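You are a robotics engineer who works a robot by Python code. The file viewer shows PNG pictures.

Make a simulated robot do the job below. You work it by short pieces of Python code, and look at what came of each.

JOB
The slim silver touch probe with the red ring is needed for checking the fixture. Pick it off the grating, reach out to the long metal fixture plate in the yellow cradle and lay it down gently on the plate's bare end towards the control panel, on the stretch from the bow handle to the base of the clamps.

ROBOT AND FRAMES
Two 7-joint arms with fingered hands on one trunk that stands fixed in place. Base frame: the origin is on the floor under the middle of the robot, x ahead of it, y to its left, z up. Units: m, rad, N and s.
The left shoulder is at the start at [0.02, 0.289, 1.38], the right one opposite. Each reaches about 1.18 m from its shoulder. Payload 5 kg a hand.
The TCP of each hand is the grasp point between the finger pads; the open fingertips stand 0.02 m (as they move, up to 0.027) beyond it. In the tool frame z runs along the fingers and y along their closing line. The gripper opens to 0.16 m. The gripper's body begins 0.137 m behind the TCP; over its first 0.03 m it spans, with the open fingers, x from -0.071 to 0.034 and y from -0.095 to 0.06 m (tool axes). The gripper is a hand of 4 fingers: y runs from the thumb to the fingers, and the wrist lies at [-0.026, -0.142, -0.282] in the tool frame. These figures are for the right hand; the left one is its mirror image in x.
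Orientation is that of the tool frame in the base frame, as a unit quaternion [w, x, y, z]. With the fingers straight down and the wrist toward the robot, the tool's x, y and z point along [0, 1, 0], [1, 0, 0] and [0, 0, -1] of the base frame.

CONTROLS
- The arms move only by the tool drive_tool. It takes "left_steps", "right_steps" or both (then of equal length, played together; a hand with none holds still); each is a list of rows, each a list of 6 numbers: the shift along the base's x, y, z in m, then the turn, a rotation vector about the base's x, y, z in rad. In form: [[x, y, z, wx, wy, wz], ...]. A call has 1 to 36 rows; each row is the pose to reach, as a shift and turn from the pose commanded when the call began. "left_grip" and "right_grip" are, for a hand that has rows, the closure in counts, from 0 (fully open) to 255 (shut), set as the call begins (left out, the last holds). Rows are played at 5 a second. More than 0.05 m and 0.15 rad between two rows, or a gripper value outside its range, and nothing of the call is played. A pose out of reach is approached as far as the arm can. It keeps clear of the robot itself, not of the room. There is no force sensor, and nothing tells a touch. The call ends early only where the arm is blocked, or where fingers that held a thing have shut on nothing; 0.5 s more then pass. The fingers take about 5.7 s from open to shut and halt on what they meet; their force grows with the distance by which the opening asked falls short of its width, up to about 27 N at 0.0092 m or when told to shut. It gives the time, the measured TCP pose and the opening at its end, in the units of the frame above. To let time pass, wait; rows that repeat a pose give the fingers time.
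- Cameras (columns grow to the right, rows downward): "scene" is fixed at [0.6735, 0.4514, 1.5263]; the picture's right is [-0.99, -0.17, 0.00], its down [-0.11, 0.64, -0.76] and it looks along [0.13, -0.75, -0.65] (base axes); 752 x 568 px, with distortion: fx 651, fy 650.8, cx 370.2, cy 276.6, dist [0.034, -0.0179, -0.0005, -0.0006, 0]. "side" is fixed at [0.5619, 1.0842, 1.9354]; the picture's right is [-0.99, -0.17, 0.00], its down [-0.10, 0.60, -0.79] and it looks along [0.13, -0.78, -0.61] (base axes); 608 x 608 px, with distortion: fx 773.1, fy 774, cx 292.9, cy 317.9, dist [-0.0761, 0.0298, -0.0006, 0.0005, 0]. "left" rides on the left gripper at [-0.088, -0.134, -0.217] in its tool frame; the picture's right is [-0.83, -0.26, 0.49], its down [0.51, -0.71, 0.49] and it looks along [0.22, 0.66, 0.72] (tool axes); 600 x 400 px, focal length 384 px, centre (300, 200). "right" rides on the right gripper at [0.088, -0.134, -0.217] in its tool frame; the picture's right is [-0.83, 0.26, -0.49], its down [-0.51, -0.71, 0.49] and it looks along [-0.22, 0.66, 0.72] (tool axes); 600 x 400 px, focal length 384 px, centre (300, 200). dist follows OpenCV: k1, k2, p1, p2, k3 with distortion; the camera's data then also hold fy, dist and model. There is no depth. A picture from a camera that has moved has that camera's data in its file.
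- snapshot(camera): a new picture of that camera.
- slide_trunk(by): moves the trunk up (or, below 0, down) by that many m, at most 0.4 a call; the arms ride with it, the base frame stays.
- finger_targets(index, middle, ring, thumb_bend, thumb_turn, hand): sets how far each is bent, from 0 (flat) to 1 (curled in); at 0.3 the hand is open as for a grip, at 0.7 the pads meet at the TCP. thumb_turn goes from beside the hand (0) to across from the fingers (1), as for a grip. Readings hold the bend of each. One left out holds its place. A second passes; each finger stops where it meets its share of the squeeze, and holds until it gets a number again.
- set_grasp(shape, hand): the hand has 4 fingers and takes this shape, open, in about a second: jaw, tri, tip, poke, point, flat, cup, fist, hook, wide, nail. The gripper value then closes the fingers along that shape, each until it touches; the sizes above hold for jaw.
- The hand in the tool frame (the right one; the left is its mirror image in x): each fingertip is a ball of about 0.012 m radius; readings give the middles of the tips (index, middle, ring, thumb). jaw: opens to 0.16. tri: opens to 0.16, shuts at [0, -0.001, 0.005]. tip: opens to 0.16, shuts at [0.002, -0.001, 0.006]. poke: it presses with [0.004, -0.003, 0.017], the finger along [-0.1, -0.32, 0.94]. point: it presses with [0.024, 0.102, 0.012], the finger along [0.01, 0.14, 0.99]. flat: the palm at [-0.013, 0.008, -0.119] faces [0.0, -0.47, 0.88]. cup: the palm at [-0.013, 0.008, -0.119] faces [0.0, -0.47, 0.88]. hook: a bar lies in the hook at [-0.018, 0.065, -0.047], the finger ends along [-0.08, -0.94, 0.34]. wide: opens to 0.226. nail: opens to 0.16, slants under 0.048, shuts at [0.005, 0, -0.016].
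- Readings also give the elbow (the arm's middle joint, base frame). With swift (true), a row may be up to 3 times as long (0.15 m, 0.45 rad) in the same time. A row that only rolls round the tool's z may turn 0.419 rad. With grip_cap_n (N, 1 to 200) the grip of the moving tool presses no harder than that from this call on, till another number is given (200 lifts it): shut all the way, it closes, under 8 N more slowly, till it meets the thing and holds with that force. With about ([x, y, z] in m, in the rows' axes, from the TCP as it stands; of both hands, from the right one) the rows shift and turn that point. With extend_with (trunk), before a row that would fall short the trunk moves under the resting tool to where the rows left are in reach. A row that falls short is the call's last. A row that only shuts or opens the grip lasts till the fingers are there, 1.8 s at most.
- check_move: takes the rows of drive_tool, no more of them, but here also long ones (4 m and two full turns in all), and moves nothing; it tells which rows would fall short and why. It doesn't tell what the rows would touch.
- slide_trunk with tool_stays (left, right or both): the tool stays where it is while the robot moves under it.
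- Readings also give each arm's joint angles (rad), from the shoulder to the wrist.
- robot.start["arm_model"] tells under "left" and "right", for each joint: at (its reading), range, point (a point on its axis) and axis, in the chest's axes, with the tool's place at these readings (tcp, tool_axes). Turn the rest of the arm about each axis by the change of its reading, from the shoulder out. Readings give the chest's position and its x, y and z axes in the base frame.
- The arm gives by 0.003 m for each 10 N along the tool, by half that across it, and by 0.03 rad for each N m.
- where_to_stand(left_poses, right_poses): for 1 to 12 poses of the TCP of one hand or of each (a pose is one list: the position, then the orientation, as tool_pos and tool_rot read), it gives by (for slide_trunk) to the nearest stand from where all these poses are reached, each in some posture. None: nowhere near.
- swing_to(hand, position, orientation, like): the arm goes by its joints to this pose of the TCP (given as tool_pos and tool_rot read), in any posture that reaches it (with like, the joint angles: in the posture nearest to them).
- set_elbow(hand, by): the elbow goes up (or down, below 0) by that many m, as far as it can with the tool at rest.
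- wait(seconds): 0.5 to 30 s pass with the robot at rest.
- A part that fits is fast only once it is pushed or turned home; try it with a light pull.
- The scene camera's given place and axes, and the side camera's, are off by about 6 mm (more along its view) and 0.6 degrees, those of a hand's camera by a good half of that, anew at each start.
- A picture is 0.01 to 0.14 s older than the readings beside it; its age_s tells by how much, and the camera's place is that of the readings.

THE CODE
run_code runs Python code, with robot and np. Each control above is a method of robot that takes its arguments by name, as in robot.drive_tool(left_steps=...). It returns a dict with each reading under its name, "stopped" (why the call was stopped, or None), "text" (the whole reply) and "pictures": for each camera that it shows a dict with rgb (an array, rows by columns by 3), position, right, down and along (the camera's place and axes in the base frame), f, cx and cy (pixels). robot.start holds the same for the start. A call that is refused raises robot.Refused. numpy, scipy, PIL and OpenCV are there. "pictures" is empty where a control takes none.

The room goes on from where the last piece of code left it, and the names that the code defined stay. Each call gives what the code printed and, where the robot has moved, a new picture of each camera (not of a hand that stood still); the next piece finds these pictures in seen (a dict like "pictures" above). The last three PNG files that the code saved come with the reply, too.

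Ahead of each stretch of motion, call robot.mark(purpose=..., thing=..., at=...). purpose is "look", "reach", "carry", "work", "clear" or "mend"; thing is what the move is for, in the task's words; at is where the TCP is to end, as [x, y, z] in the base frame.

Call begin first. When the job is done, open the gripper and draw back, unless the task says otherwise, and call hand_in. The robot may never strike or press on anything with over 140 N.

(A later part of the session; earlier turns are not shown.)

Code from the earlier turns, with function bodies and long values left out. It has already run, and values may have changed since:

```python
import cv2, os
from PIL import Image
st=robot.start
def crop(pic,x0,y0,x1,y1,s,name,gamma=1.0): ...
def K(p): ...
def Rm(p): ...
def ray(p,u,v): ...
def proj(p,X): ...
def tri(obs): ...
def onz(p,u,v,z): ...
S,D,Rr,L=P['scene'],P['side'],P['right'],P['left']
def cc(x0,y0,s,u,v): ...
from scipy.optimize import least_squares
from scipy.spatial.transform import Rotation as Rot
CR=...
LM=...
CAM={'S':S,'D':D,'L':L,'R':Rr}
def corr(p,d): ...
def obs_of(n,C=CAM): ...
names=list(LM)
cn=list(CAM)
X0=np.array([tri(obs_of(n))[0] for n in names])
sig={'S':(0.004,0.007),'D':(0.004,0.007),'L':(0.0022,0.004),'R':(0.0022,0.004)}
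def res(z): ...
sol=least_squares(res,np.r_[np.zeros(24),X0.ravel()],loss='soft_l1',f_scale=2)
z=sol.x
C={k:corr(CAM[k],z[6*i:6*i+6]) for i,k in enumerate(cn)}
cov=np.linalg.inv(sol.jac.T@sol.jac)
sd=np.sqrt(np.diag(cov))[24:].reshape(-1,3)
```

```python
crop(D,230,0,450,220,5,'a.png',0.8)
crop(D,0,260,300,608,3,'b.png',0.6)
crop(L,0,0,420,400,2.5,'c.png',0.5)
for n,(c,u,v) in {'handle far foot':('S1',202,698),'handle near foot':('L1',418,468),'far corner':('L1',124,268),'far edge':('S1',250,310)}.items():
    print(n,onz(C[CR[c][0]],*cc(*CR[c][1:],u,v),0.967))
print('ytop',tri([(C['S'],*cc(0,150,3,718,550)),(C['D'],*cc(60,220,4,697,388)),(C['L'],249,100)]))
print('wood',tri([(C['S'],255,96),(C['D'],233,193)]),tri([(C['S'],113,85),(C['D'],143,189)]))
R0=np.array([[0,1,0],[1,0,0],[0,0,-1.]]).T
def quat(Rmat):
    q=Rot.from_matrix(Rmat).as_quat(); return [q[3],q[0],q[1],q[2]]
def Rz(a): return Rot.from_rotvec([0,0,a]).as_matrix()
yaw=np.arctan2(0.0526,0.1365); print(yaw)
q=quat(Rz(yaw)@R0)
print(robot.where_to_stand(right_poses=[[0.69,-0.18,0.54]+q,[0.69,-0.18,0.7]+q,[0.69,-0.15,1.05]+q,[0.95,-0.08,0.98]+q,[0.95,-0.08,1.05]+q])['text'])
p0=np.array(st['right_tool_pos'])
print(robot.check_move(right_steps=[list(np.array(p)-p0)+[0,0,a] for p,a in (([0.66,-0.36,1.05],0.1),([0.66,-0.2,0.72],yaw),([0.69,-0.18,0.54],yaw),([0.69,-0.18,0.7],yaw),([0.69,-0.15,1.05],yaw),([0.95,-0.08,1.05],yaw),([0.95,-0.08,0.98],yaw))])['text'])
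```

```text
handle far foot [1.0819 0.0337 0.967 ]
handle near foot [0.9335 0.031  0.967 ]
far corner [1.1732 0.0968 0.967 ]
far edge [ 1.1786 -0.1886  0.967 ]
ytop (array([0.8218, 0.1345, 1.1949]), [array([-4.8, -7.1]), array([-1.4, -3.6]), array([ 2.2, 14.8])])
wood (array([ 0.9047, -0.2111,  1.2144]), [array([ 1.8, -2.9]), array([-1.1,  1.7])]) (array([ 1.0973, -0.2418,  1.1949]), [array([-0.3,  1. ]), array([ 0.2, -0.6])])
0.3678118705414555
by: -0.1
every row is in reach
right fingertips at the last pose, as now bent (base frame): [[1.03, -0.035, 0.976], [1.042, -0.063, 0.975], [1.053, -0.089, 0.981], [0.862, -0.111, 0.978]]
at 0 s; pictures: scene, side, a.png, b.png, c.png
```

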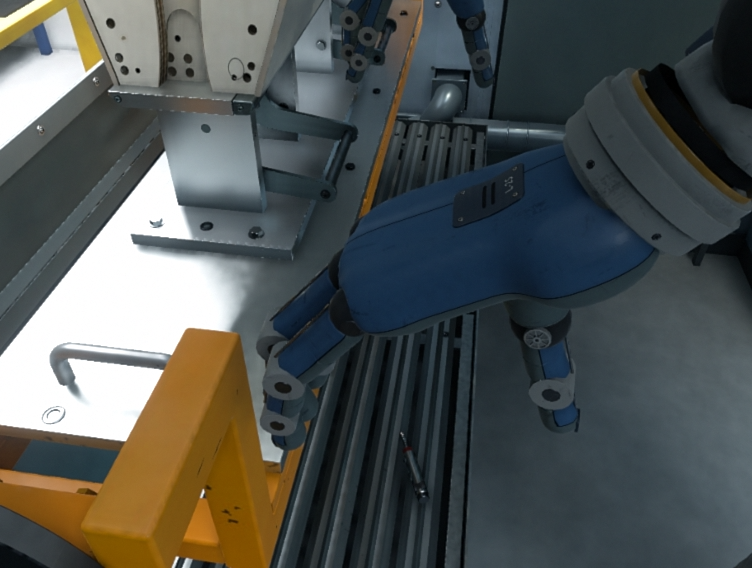

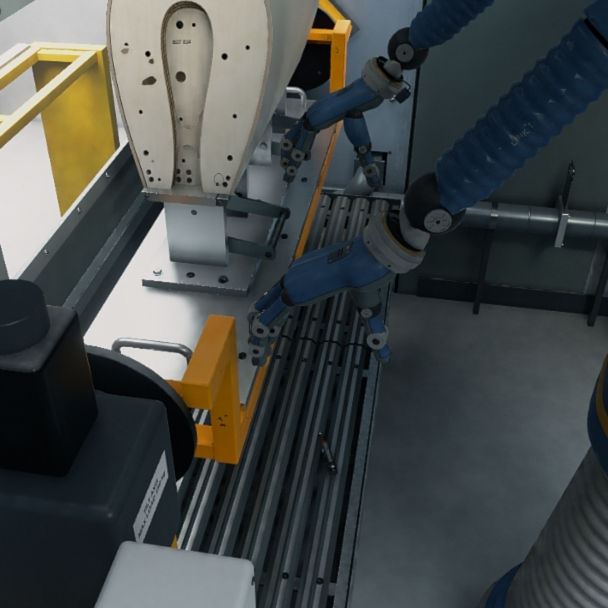

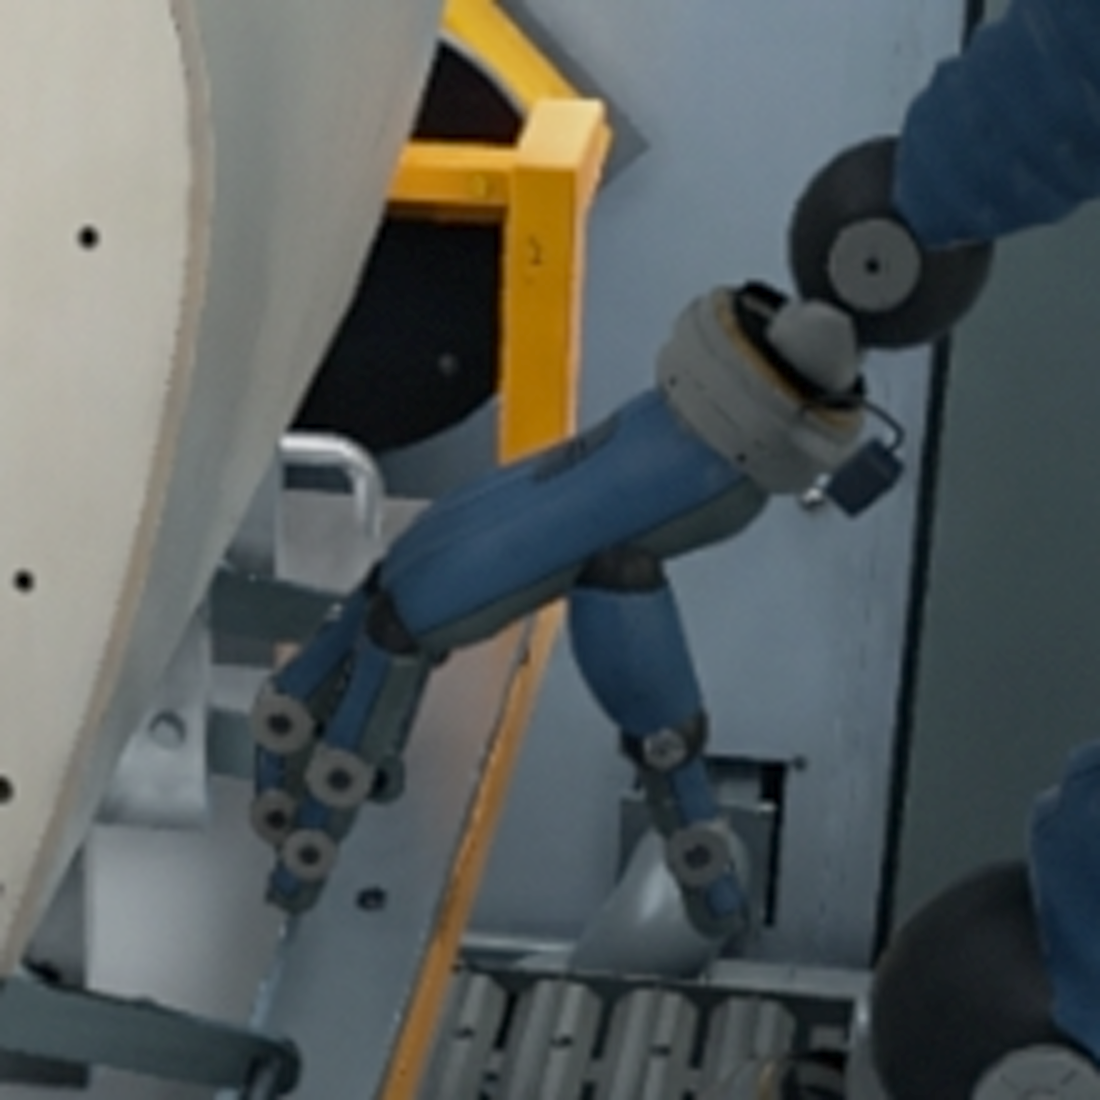

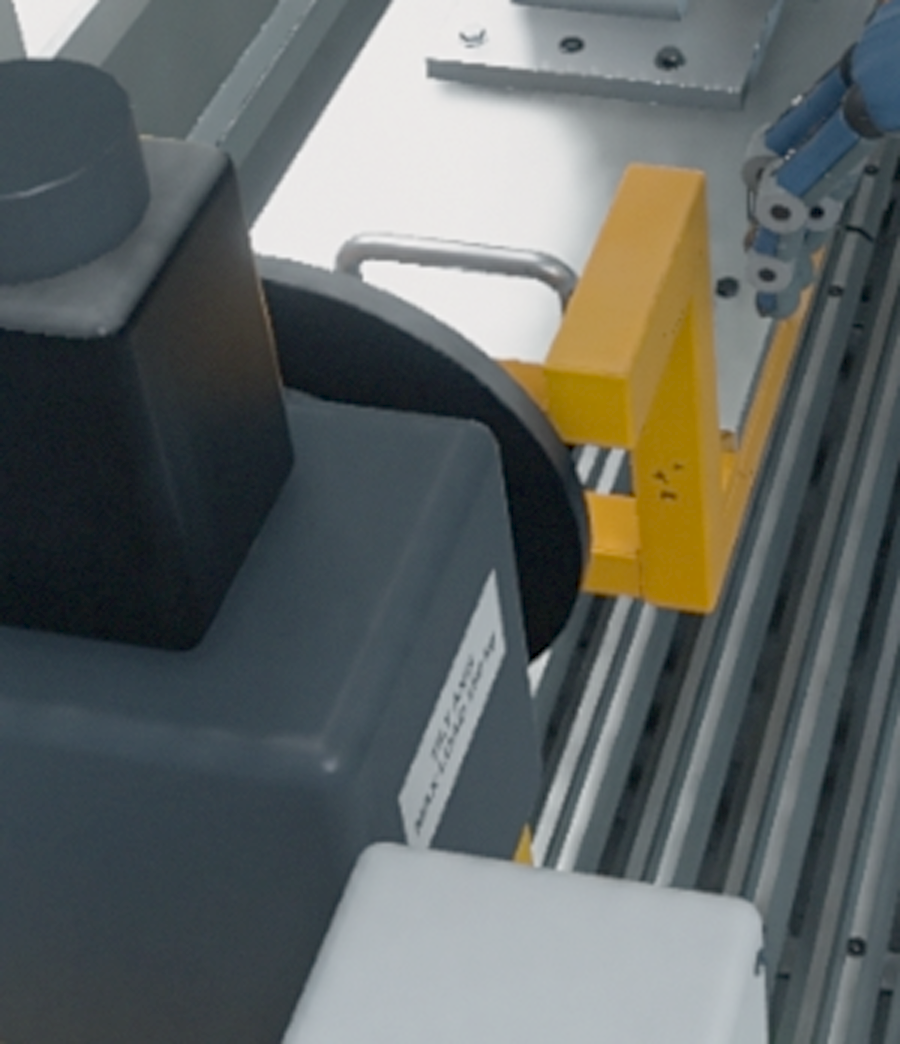

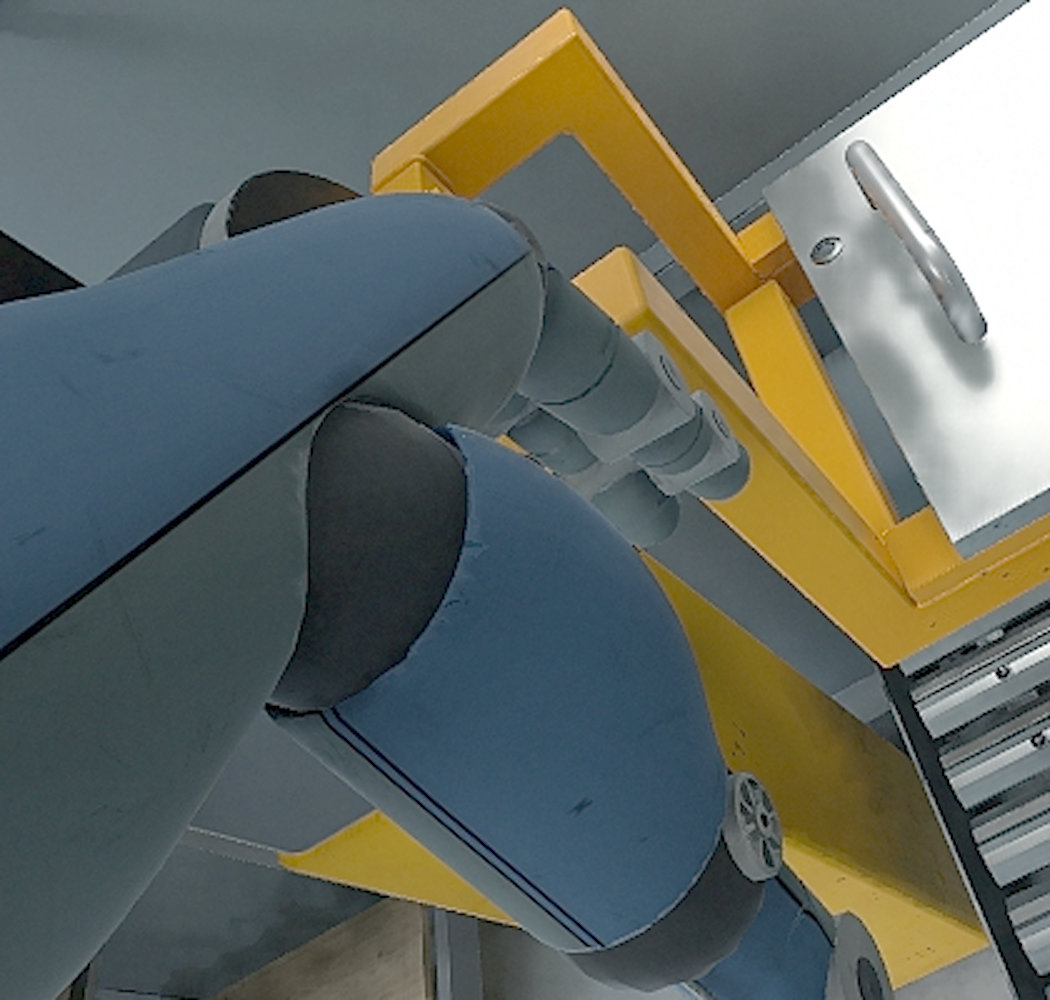

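```python
from scipy.interpolate import CubicSpline
def Rq(q): return Rot.from_quat([q[1],q[2],q[3],q[0]]).as_matrix()
cmd={'p':np.array(st['right_tool_pos'],float),'R':Rq(st['right_tool_rot'])}
def bez(ctrl,t):
    c=[np.array(x,float) for x in ctrl]
    while len(c)>1: c=[a*(1-t)+b*t for a,b in zip(c[:-1],c[1:])]
    return c[0]
def plan(ctrl,R1,n,ramp=0.3):
    pts=np.array([bez([cmd['p']]+list(ctrl),t) for t in np.linspace(0,1,400)])
    s=np.r_[0,np.cumsum(np.linalg.norm(np.diff(pts,axis=0),axis=1))]; s/=max(s[-1],1e-9)
    t=(np.arange(n)+.5)/n; v=np.minimum(1,np.minimum(t,1-t)/ramp); u=np.cumsum(v)/v.sum()
    w=Rot.from_matrix(R1@cmd['R'].T).as_rotvec()
    return [[float(x) for x in list(np.array([np.interp(a,s,pts[:,k]) for k in range(3)])-cmd['p'])+list(w*a)] for a in u]
def play(rows,**kw):
    r=robot.drive_tool(right_steps=rows,**kw)
    cmd['p']=cmd['p']+np.array(rows[-1][:3]); cmd['R']=Rot.from_rotvec(rows[-1][3:]).as_matrix()@cmd['R']
    print(r['text']); print('stopped',r['stopped'],'cmd',cmd['p']); return r
Rg=Rz(yaw)@R0
rows=plan([[0.66,-0.41,1.10],[0.67,-0.34,0.90],[0.685,-0.27,0.75]],Rg,17)
print(np.array(rows)[:,:3]+cmd['p'])
robot.mark(purpose='reach',thing='touch probe',at=[0.69,-0.18,0.545])
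r=robot.set_grasp(shape='tri',hand='right'); print(r['right_fingertips'],r['right_bend'])
r1=play(rows,right_grip=150)
```

```text
[[ 0.7401 -0.438   1.1512]
 [ 0.7317 -0.4346  1.1445]
 [ 0.7197 -0.4285  1.1316]
 [ 0.7065 -0.4194  1.1108]
 [ 0.6944 -0.4074  1.0818]
 [ 0.6853 -0.3935  1.0474]
 [ 0.6797 -0.3795  1.0123]
 [ 0.6765 -0.3655  0.9769]
 [ 0.675  -0.3514  0.9414]
 [ 0.675  -0.3371  0.9059]
 [ 0.676  -0.3226  0.8706]
 [ 0.6779 -0.3078  0.8354]
 [ 0.6801 -0.2945  0.8045]
 [ 0.6821 -0.284   0.7806]
 [ 0.6837 -0.2763  0.7636]
 [ 0.6847 -0.2716  0.7534]
 [ 0.685  -0.27    0.75  ]]
[[0.0148, 0.0907, 0.0054], [-0.0157, 0.0918, 0.0056], [-0.0447, -0.0115, -0.0841], [0.0004, -0.0923, 0.0029]] [0.31, 0.3, 0.94, 0.3, 0.97]
time: 5.5
left_tool_pos: [0.6748, 0.152, 1.1609]
left_tool_rot: [-0.002, 0.708, 0.706, 0.0]
left_gripper_width: 0.1594
left_shape: jaw
left_bend: [0.3, 0.3, 0.3, 0.3, 0.97]
left_fingertips: [[-0.0111, 0.0905, 0.0047], [0.0184, 0.0922, 0.0053], [0.0473, 0.0932, 0.0002], [0.0003, -0.093, 0.0033]]
left_joint angles: [2.683, -0.22, 0.106, 2.018, 0.401, -0.003, -0.159]
left_elbow: [0.2439, 0.1891, 1.7567]
right_tool_pos: [0.6827, -0.2668, 0.7524]
right_tool_rot: [0.0, 0.567, 0.824, 0.002]
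right_gripper_width: 0.0653
right_shape: tri
right_bend: [0.54, 0.54, 0.95, 0.54, 1.0]
right_fingertips: [[0.0151, 0.0448, 0.0058], [-0.0149, 0.045, 0.0058], [-0.0442, -0.0109, -0.0862], [-0.0001, -0.0464, 0.0051]]
right_joint angles: [1.778, 0.286, 0.173, 1.656, -0.38, 0.442, -0.284]
right_elbow: [0.4474, -0.4091, 1.4342]
right joints allow a turn about the tool's z of: [3.142, -0.349]
trunk travel left (down, up): [-0.381, 0.309]
chest position: [0.0103, -0.0032, 1.3791]
chest axes: [[1.0, 0.0, -0.0077], [0.0, 1.0, 0.0013], [0.0077, -0.0013, 1.0]]
stopped None cmd [ 0.685 -0.27   0.75 ]
at 5 s; pictures: scene, right, side
```

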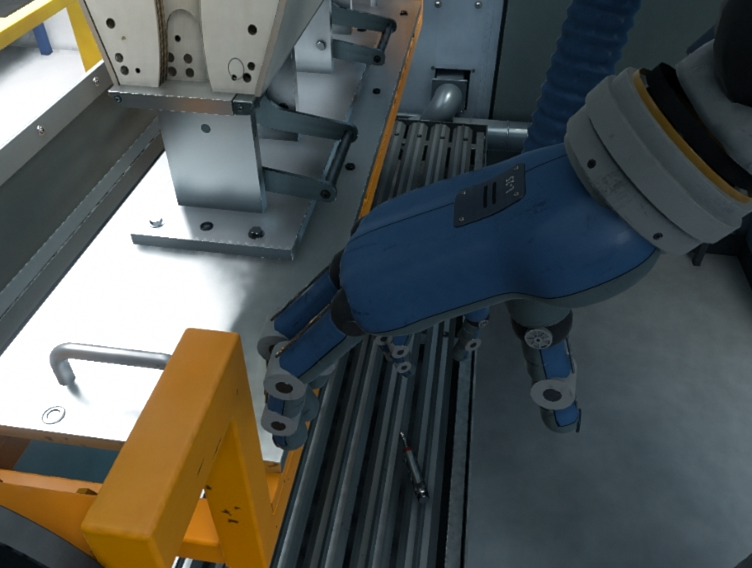

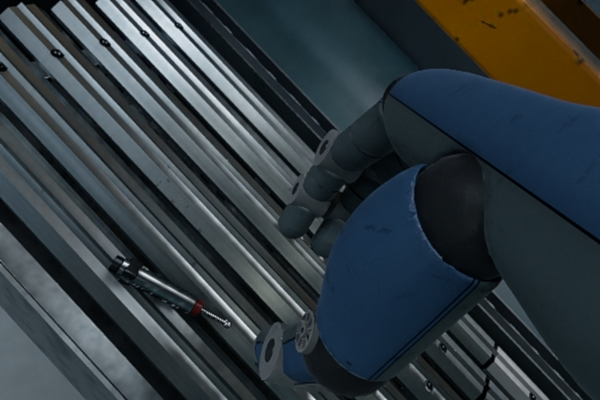

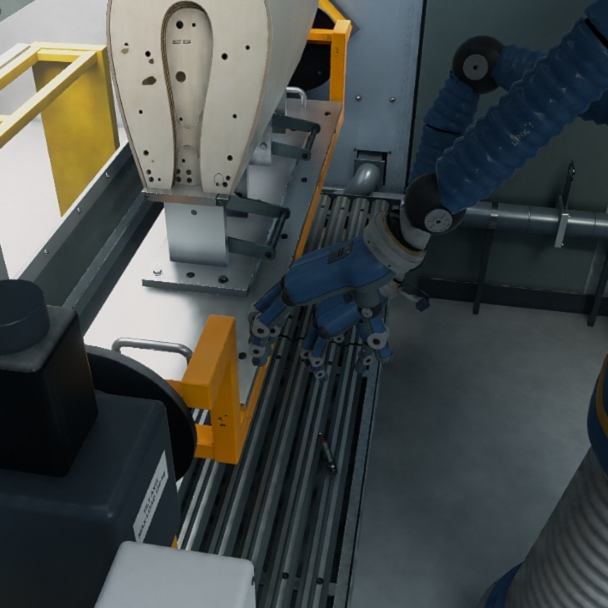

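```python
A1=robot.snapshot(camera='right'); print(A1['text']); Q=A1['pictures']['right']
print({k:v for k,v in Q.items() if k!='rgb'}); print({k:v for k,v in seen['right'].items() if k!='rgb'})
Sb,Db=seen['scene'],seen['side']
crop(Q,95,240,245,345,8,'a.png',0.6)
crop(Q,0,0,200,110,6,'b.png',0.7)
crop(Q,400,300,560,400,6,'c.png',0.6)
PT=dict(zip(names,z[24:].reshape(-1,3)))
for n in ('tip','ring','end','h1','h2','g3','g4','g1'): print(n,proj(Q,PT[n]))
```

```text
taken
{'position': array([ 0.5275, -0.2321,  0.969 ]), 'right': array([ 0.5379, -0.6875,  0.4879]), 'down': array([-0.4813, -0.7255, -0.4919]), 'along': array([ 0.6922,  0.0298, -0.7212]), 'f': 384.0, 'cx': 300.0, 'cy': 200.0, 'age_s': 0.043}
{'position': array([ 0.5275, -0.2321,  0.969 ]), 'right': array([ 0.5379, -0.6875,  0.4879]), 'down': array([-0.4813, -0.7255, -0.4919]), 'along': array([ 0.6922,  0.0298, -0.7212]), 'f': 384.0, 'cx': 300.0, 'cy': 200.0, 'age_s': 0.043}
tip [[231.5224 322.3853]]
ring [[202.1474 305.4939]]
end [[115.8886 257.6417]]
h1 [[-63.937   86.4462]]
h2 [[ 6.6522 70.0357]]
g3 [[416.9356 429.9198]]
g4 [[433.0673 384.4097]]
g1 [[369.9579 554.7532]]
at 5 s; pictures: a.png, b.png, c.png
```

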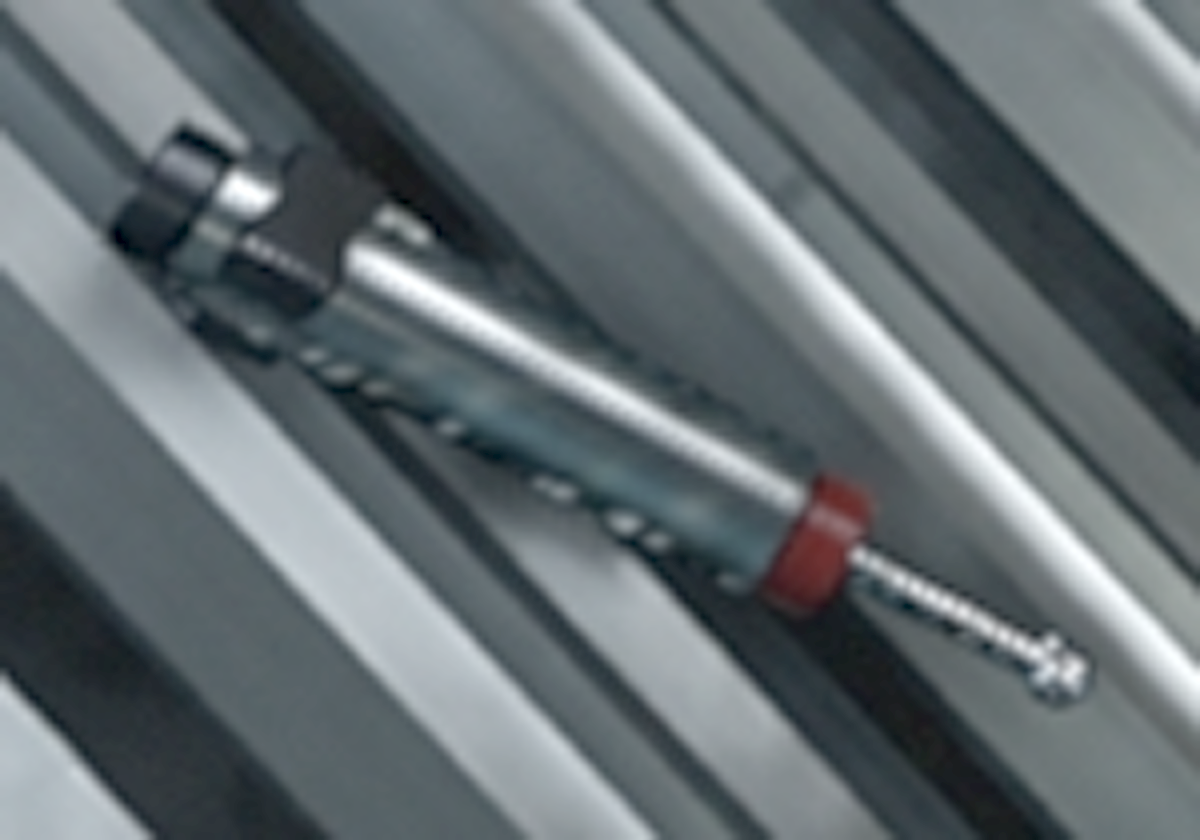

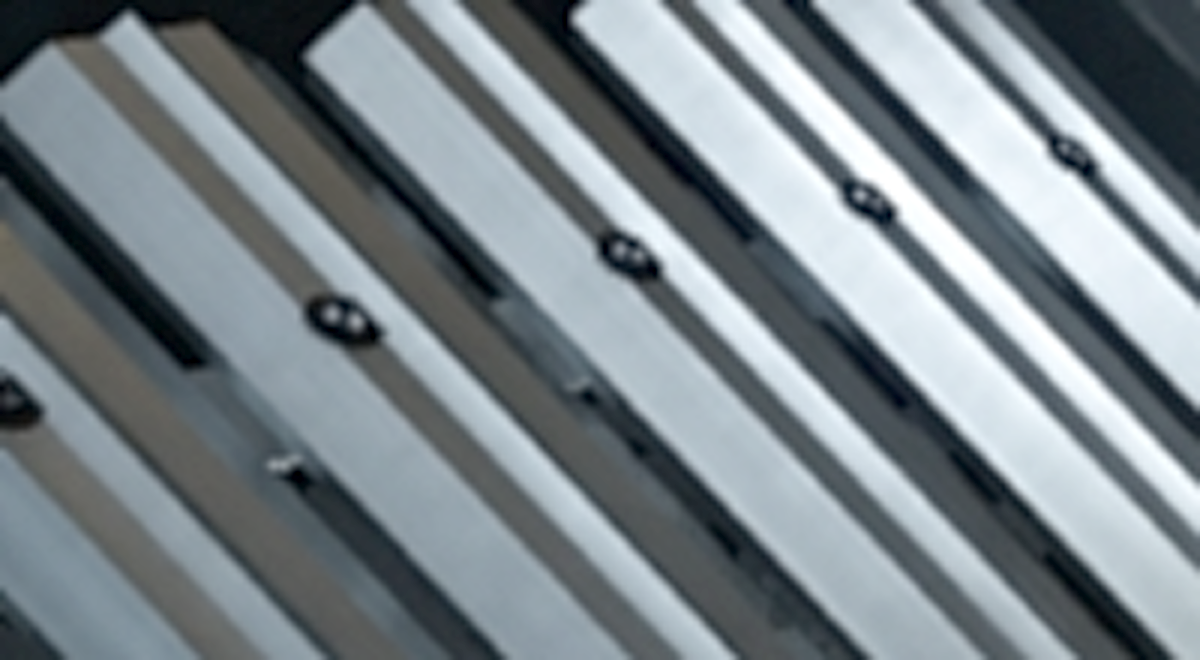

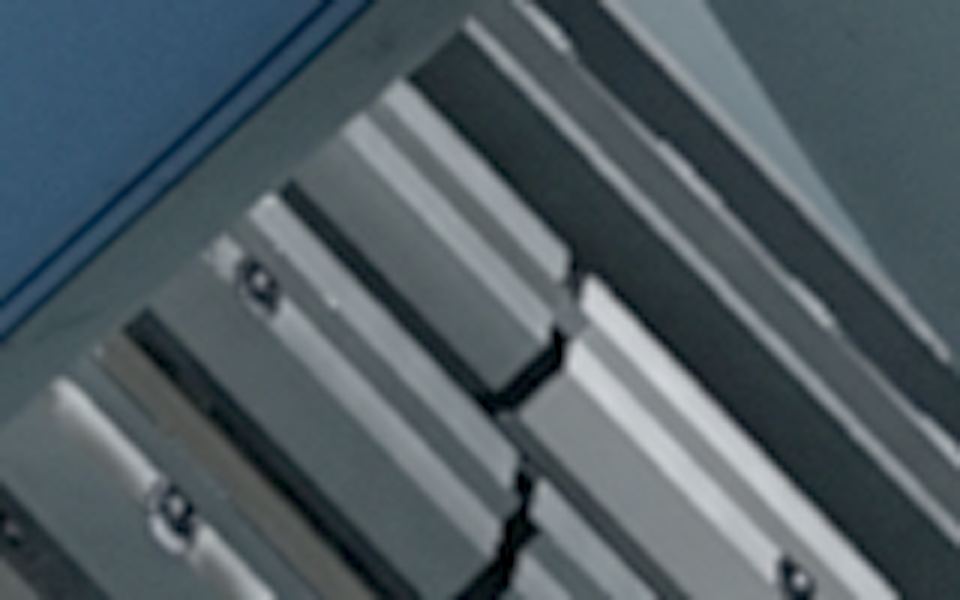

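```python
CR.update({'Q0':('Q',95,240,8),'Q1':('Q',0,0,6),'Q2':('Q',400,300,6)})
CAM['Q']=Q
LM['tip']+=[('Q0',1060,672)]; LM['ring']+=[('Q0',818,545)]; LM['end']+=[('Q0',152,190)]
LM['h2']+=[('Q1',8,400)]
LM['h3']=[('L2',411,793),('Q1',343,319)]; LM['h4']=[('L2',340,657),('Q1',630,255)]; LM['h5']=[('L2',275,533),('Q1',869,200)]
LM['g4']+=[('Q2',174,514)]; LM['g5']=[('R2',915,455),('Q2',257,285)]
LM['mark']=[('S0',120,478),('Q0',792,187)]
MOUNT={'S':'S','D':'D','L':'L','R':'R','Q':'R'}
def fit(verbose=True):
    global C,PT,MZ
    names=list(LM); cn=list(CAM); mn=['S','D','L','R']; nv=len(cn)
    X0=np.array([tri(obs_of(n,CAM))[0] for n in names])
    def cams(z):
        out={}
        for j,k in enumerate(cn):
            m=z[6*mn.index(MOUNT[k]):][:6]; W=Rm(CAM[k]).T
            out[k]=corr(CAM[k],np.r_[W@m[:3],W@m[3:]]+z[24+6*j:30+6*j])
        return out
    def res(z):
        Cc=cams(z); X=z[24+6*nv:].reshape(-1,3); r=[]
        for i,k in enumerate(mn): r+=list(z[6*i:6*i+3]/sig[k][0]/np.array([1,1,2]))+list(z[6*i+3:6*i+6]/sig[k][1])
        for j,k in enumerate(cn):
            s=(1e-5,1e-5) if MOUNT[k] in 'SD' else (0.0007,0.0015)
            r+=list(z[24+6*j:27+6*j]/s[0])+list(z[27+6*j:30+6*j]/s[1])
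        for n,x in zip(names,X):
            for p,u,v in obs_of(n,Cc): r+=list((proj(p,x)[0]-[u,v])/0.5)
        return np.array(r)
    sol=least_squares(res,np.r_[np.zeros(24+6*nv),X0.ravel()],loss='soft_l1',f_scale=2,x_scale='jac')
    z=sol.x; C=cams(z); PT=dict(zip(names,z[24+6*nv:].reshape(-1,3))); MZ=dict(zip(mn,z[:24].reshape(4,6)))
    sd=np.sqrt(np.diag(np.linalg.inv(sol.jac.T@sol.jac)))[24+6*nv:].reshape(-1,3)
    print(z[:24+6*nv].reshape(-1,6))
    if verbose:
        for n,s in zip(names,sd): print(n,PT[n],s,np.round([proj(p,PT[n])[0]-[u,v] for p,u,v in obs_of(n,C)],1).tolist())
def fix(p,m):
    W=Rm(p).T; return corr(p,np.r_[W@MZ[m][:3],W@MZ[m][3:]])
fit()
ax=PT['end']-PT['tip']; print(np.linalg.norm(ax)); ax/=np.linalg.norm(ax); print(ax,np.arctan2(-ax[0],ax[1]))
def offax(p,u,v):
    o,r=ray(p,u,v); n=np.cross(r,ax); n/=np.linalg.norm(n)
    s=np.linalg.lstsq(np.c_[ax,-r],o-PT['tip'],rcond=None)[0][0]
    return round(s,4),round((o-PT['tip'])@n,4)
for n,uv in {'body up':(600,345),'body lo':(520,485),'body up2':(770,440),'body lo2':(700,575),'hex up':(320,145),'hex lo':(230,350),'ring up':(850,478),'ring lo':(785,612),'cap up':(205,132),'cap lo':(135,260),'body start':(790,530),'hex r':(345,255),'hex l':(250,225)}.items(): print(n,offax(C['Q'],*cc(95,240,8,*uv)))
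```

```text
[[ 0.0035 -0.0006 -0.015  -0.0028  0.0052  0.0059]
 [-0.0004  0.0024  0.0001  0.0004 -0.0007 -0.0037]
 [-0.0004 -0.0001  0.0008 -0.0024 -0.0033  0.0052]
 [ 0.0013  0.0007  0.0029 -0.0015  0.0036 -0.0039]
 [-0.      0.      0.      0.     -0.     -0.    ]
 [ 0.      0.     -0.     -0.      0.      0.    ]
 [ 0.      0.      0.      0.0008  0.0002 -0.0001]
 [-0.0001 -0.     -0.0002 -0.0005  0.0004  0.0006]
 [ 0.0001 -0.0001  0.0001 -0.     -0.0004 -0.0006]]
cb_near_top [ 0.8867 -0.217   0.9842] [0.0029 0.0021 0.0029] [[-0.4, -0.4], [-1.1, -0.4], [0.3, 0.4], [-0.4, 0.2]]
cb_near_bot [ 0.8873 -0.2177  0.9654] [0.0029 0.0021 0.003 ] [[0.3, -0.5], [-0.5, 0.5], [-0.3, -0.2], [-0.1, 0.3]]
cb_far_top [ 1.1187 -0.2152  0.9847] [0.0035 0.0024 0.0031] [[-0.2, -0.2], [0.0, 0.0], [-0.2, 0.2]]
hole [ 1.0189 -0.2473  0.987 ] [0.0032 0.0023 0.003 ] [[-0.0, 0.2], [0.4, 0.2], [0.3, -0.2]]
boltfar [ 1.0925 -0.2431  0.9895] [0.0035 0.0024 0.0031] [[-0.1, -0.0], [0.1, 0.0], [-0.0, 0.0]]
bb2 [ 0.8527 -0.4706  0.9693] [0.0031 0.0024 0.0034] [[-0.1, 0.2], [0.1, -0.3], [-0.0, -0.0]]
bb1 [ 0.8531 -0.0252  0.9664] [0.0028 0.0021 0.0029] [[0.1, 0.1], [-0.0, -0.1]]
pc_top [0.8193 0.0986 0.9619] [0.0025 0.0021 0.0027] [[-0.2, 0.1], [0.1, -0.4], [0.1, 0.2]]
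pc_bot [0.8204 0.0992 0.9445] [0.0025 0.0022 0.0027] [[0.1, -0.1], [0.1, 0.4], [-0.1, -0.2]]
ringhole [1.0753 0.0802 0.9644] [0.0033 0.0025 0.0031] [[0.1, 0.1], [-0.0, -0.2]]
g3 [ 0.8126 -0.5415  0.5289] [0.0036 0.0032 0.0054] [[-0.3, -0.1], [-0.1, 0.2]]
g4 [ 0.8848 -0.5404  0.5298] [0.0037 0.0032 0.0047] [[-0.2, -0.3], [-0.1, 0.1], [-0.1, 0.0]]
g1 [ 0.6654 -0.5396  0.5305] [0.0034 0.0162 0.0156] [[0.1, -0.1], [-0.1, 0.0]]
h1 [0.6653 0.1513 0.5254] [0.0029 0.0029 0.0043] [[0.0, 0.0], [-0.0, -0.0]]
h2 [0.7392 0.1511 0.5258] [0.003  0.0028 0.0036] [[-0.3, -0.2], [-0.1, -0.3], [-0.3, 0.2]]
tip [ 0.7273 -0.2689  0.5291] [0.0031 0.0023 0.0044] [[0.1, 0.4], [-0.2, -0.5], [0.1, 0.0], [-0.0, 0.0]]
ring [ 0.7112 -0.2311  0.5365] [0.0031 0.0023 0.0043] [[0.5, 0.1], [0.6, 0.6], [0.2, -0.0], [0.4, -0.3]]
end [ 0.6749 -0.1357  0.5412] [0.0029 0.0023 0.004 ] [[-0.5, -0.4], [0.3, 0.3], [-0.2, 0.0]]
ycorner [0.8206 0.1739 0.8817] [0.0027 0.0024 0.0029] [[-0.1, -0.1], [0.0, 0.1]]
yin [0.8207 0.1343 0.9248] [0.0026 0.0022 0.0029] [[0.1, 0.1], [-0.0, -0.3]]
levbolt [ 0.8587 -0.314   1.0142] [0.0029 0.0021 0.003 ] [[0.4, 0.4], [0.4, 0.2], [0.4, -0.5]]
h3 [0.8107 0.1519 0.527 ] [0.0032 0.0031 0.0042] [[0.0, 0.1], [0.1, -0.0]]
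h4 [0.8836 0.1518 0.5275] [0.0035 0.0032 0.0043] [[0.0, 0.1], [0.1, -0.0]]
h5 [0.957  0.1523 0.5278] [0.0039 0.0033 0.0045] [[-0.0, 0.5], [0.3, -0.1]]
g5 [ 0.9585 -0.5405  0.5291] [0.004  0.0032 0.0049] [[-0.1, -0.2], [0.0, 0.2]]
mark [ 0.7476 -0.1885  0.5303] [0.0032 0.0023 0.0043] [[-0.0, -0.0], [-0.0, 0.0]]
0.14361843414857098
[-0.3649  0.9272  0.0846] 0.37497636273639307
body up (np.float64(0.0822), np.float64(0.0097))
body lo (np.float64(0.0815), np.float64(-0.0113))
body up2 (np.float64(0.0546), np.float64(0.0093))
body lo2 (np.float64(0.0535), np.float64(-0.0109))
hex up (np.float64(0.1287), np.float64(0.0152))
hex lo (np.float64(0.1237), np.float64(-0.013))
ring up (np.float64(0.0418), np.float64(0.0099))
ring lo (np.float64(0.0403), np.float64(-0.01))
cap up (np.float64(0.1421), np.float64(0.0097))
cap lo (np.float64(0.1402), np.float64(-0.0086))
body start (np.float64(0.0455), np.float64(-0.0001))
hex r (np.float64(0.118), np.float64(0.0043))
hex l (np.float64(0.1305), np.float64(0.002))
at 5 s; pictures: none, as the robot has not moved
```

```python
for a,b in (((208,783),(303,55)),((152,655),(570,18))):
    print(tri([(C['L'],*cc(340,150,4.5,*a)),(C['Q'],*cc(0,0,6,*b))]))
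def ony(p,u,v,y):
    o,r=ray(p,u,v); return o+r*(y-o[1])/r[1]
ye=tri([(C['L'],*cc(340,150,4.5,208,783)),(C['Q'],*cc(0,0,6,303,55))])[0][1]
for uv in ((0,95),(55,42),(100,38),(130,10),(160,28),(210,22),(245,55),(303,55)):
    print(uv,ony(C['Q'],*cc(0,0,6,*uv),ye))
crop(Q,0,0,90,50,13,'a.png',0.6)
crop(Sb,385,110,495,160,11,'b.png',0.6)
crop(Sb,360,300,500,400,8,'c.png',0.6)
```

```text
(array([0.8622, 0.2412, 0.5139]), [array([ 0., -0.]), array([0.1, 0.1])])
(array([0.9356, 0.2412, 0.514 ]), [array([0. , 0.3]), array([0.5, 0. ])])
(0, 95) [0.7929 0.2412 0.5142]
(55, 42) [0.8052 0.2412 0.5264]
(100, 38) [0.8149 0.2412 0.526 ]
(130, 10) [0.8217 0.2412 0.5325]
(160, 28) [0.8282 0.2412 0.5267]
(210, 22) [0.8397 0.2412 0.5266]
(245, 55) [0.8479 0.2412 0.5161]
(303, 55) [0.8622 0.2412 0.5139]
at 5 s; pictures: a.png, b.png, c.png
```

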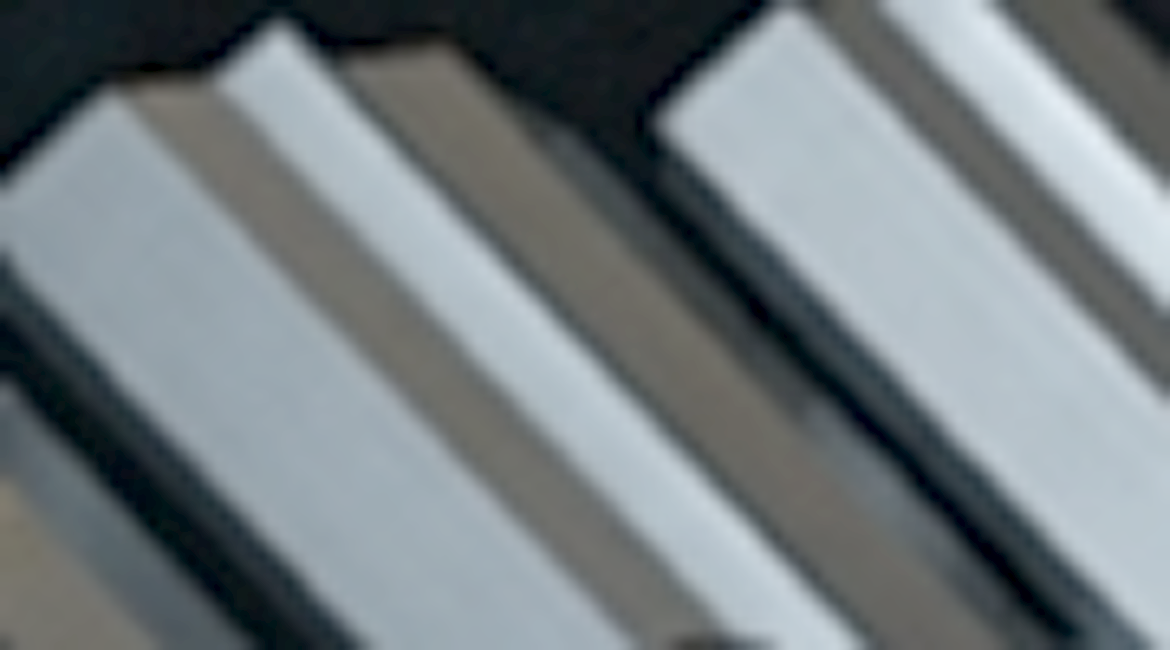

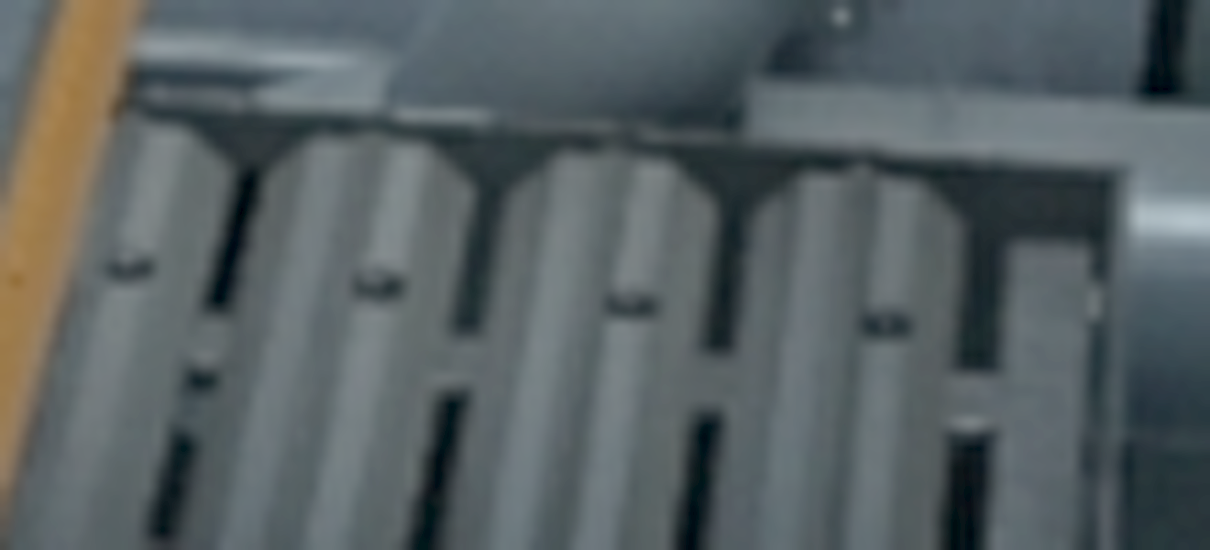

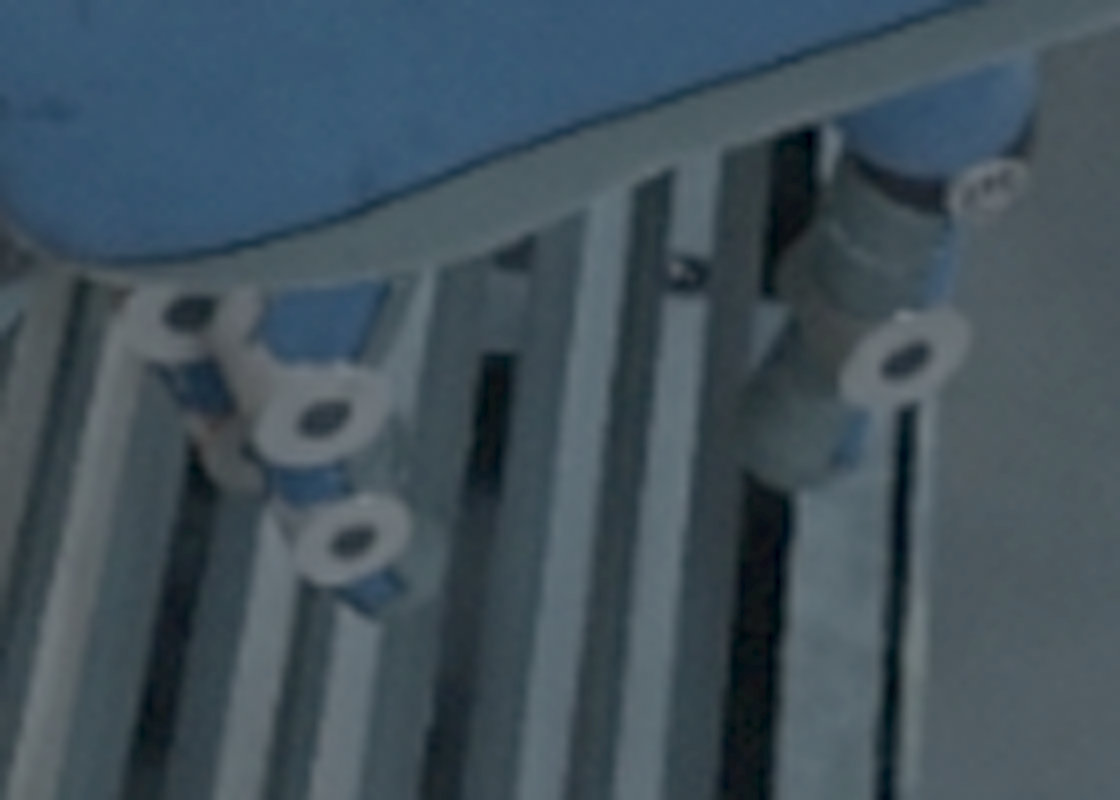

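```python
def tips(r,h='right'): return np.array(r[h+'_tool_pos'])+np.array(r[h+'_fingertips'])@Rq(r[h+'_tool_rot']).T
def ballpts(p,X,rad):
    d=X-p['position']; dist=np.linalg.norm(d); d/=dist
    a=np.cross(d,[0,0,1.]); a/=np.linalg.norm(a); b=np.cross(d,a)
    t=np.linspace(0,2*np.pi,40)
    return proj(p,X+rad*(np.outer(np.cos(t),a)+np.outer(np.sin(t),b)))
def over(p,x0,y0,x1,y1,s,balls,gamma=0.6):
    im=cv2.resize(p['rgb'][y0:y1,x0:x1],None,fx=s,fy=s,interpolation=cv2.INTER_CUBIC)
    im=(255*(im/255.)**gamma).astype(np.uint8)
    for X,rad in balls:
        for u,v in ballpts(p,np.array(X),rad): cv2.circle(im,(int(round((u-x0+.5)*s-.5)),int(round((v-y0+.5)*s-.5))),1,(255,255,0),-1)
    return im
def sv(im,n): Image.fromarray(im).save(n)
B=lambda r,h='right':[(x,0.012) for x in tips(r,h)]
sv(np.hstack([over(C['Q'],240,180,360,390,5,B(r1)),over(C['R'],270,110,390,320,5,B(st))]),'a.png')
sv(np.vstack([over(fix(Sb,'S'),370,330,490,385,9,B(r1)),over(fix(Db,'D'),290,340,410,395,9,B(r1))]),'b.png')
sv(np.vstack([over(C['S'],330,40,510,100,6,B(st)),np.hstack([over(C['S'],250,380,340,460,6,B(st,'left')),over(C['S'],510,370,600,450,6,B(st,'left'))])]),'c.png')
```

```text
at 5 s; pictures: a.png, b.png, c.png
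```

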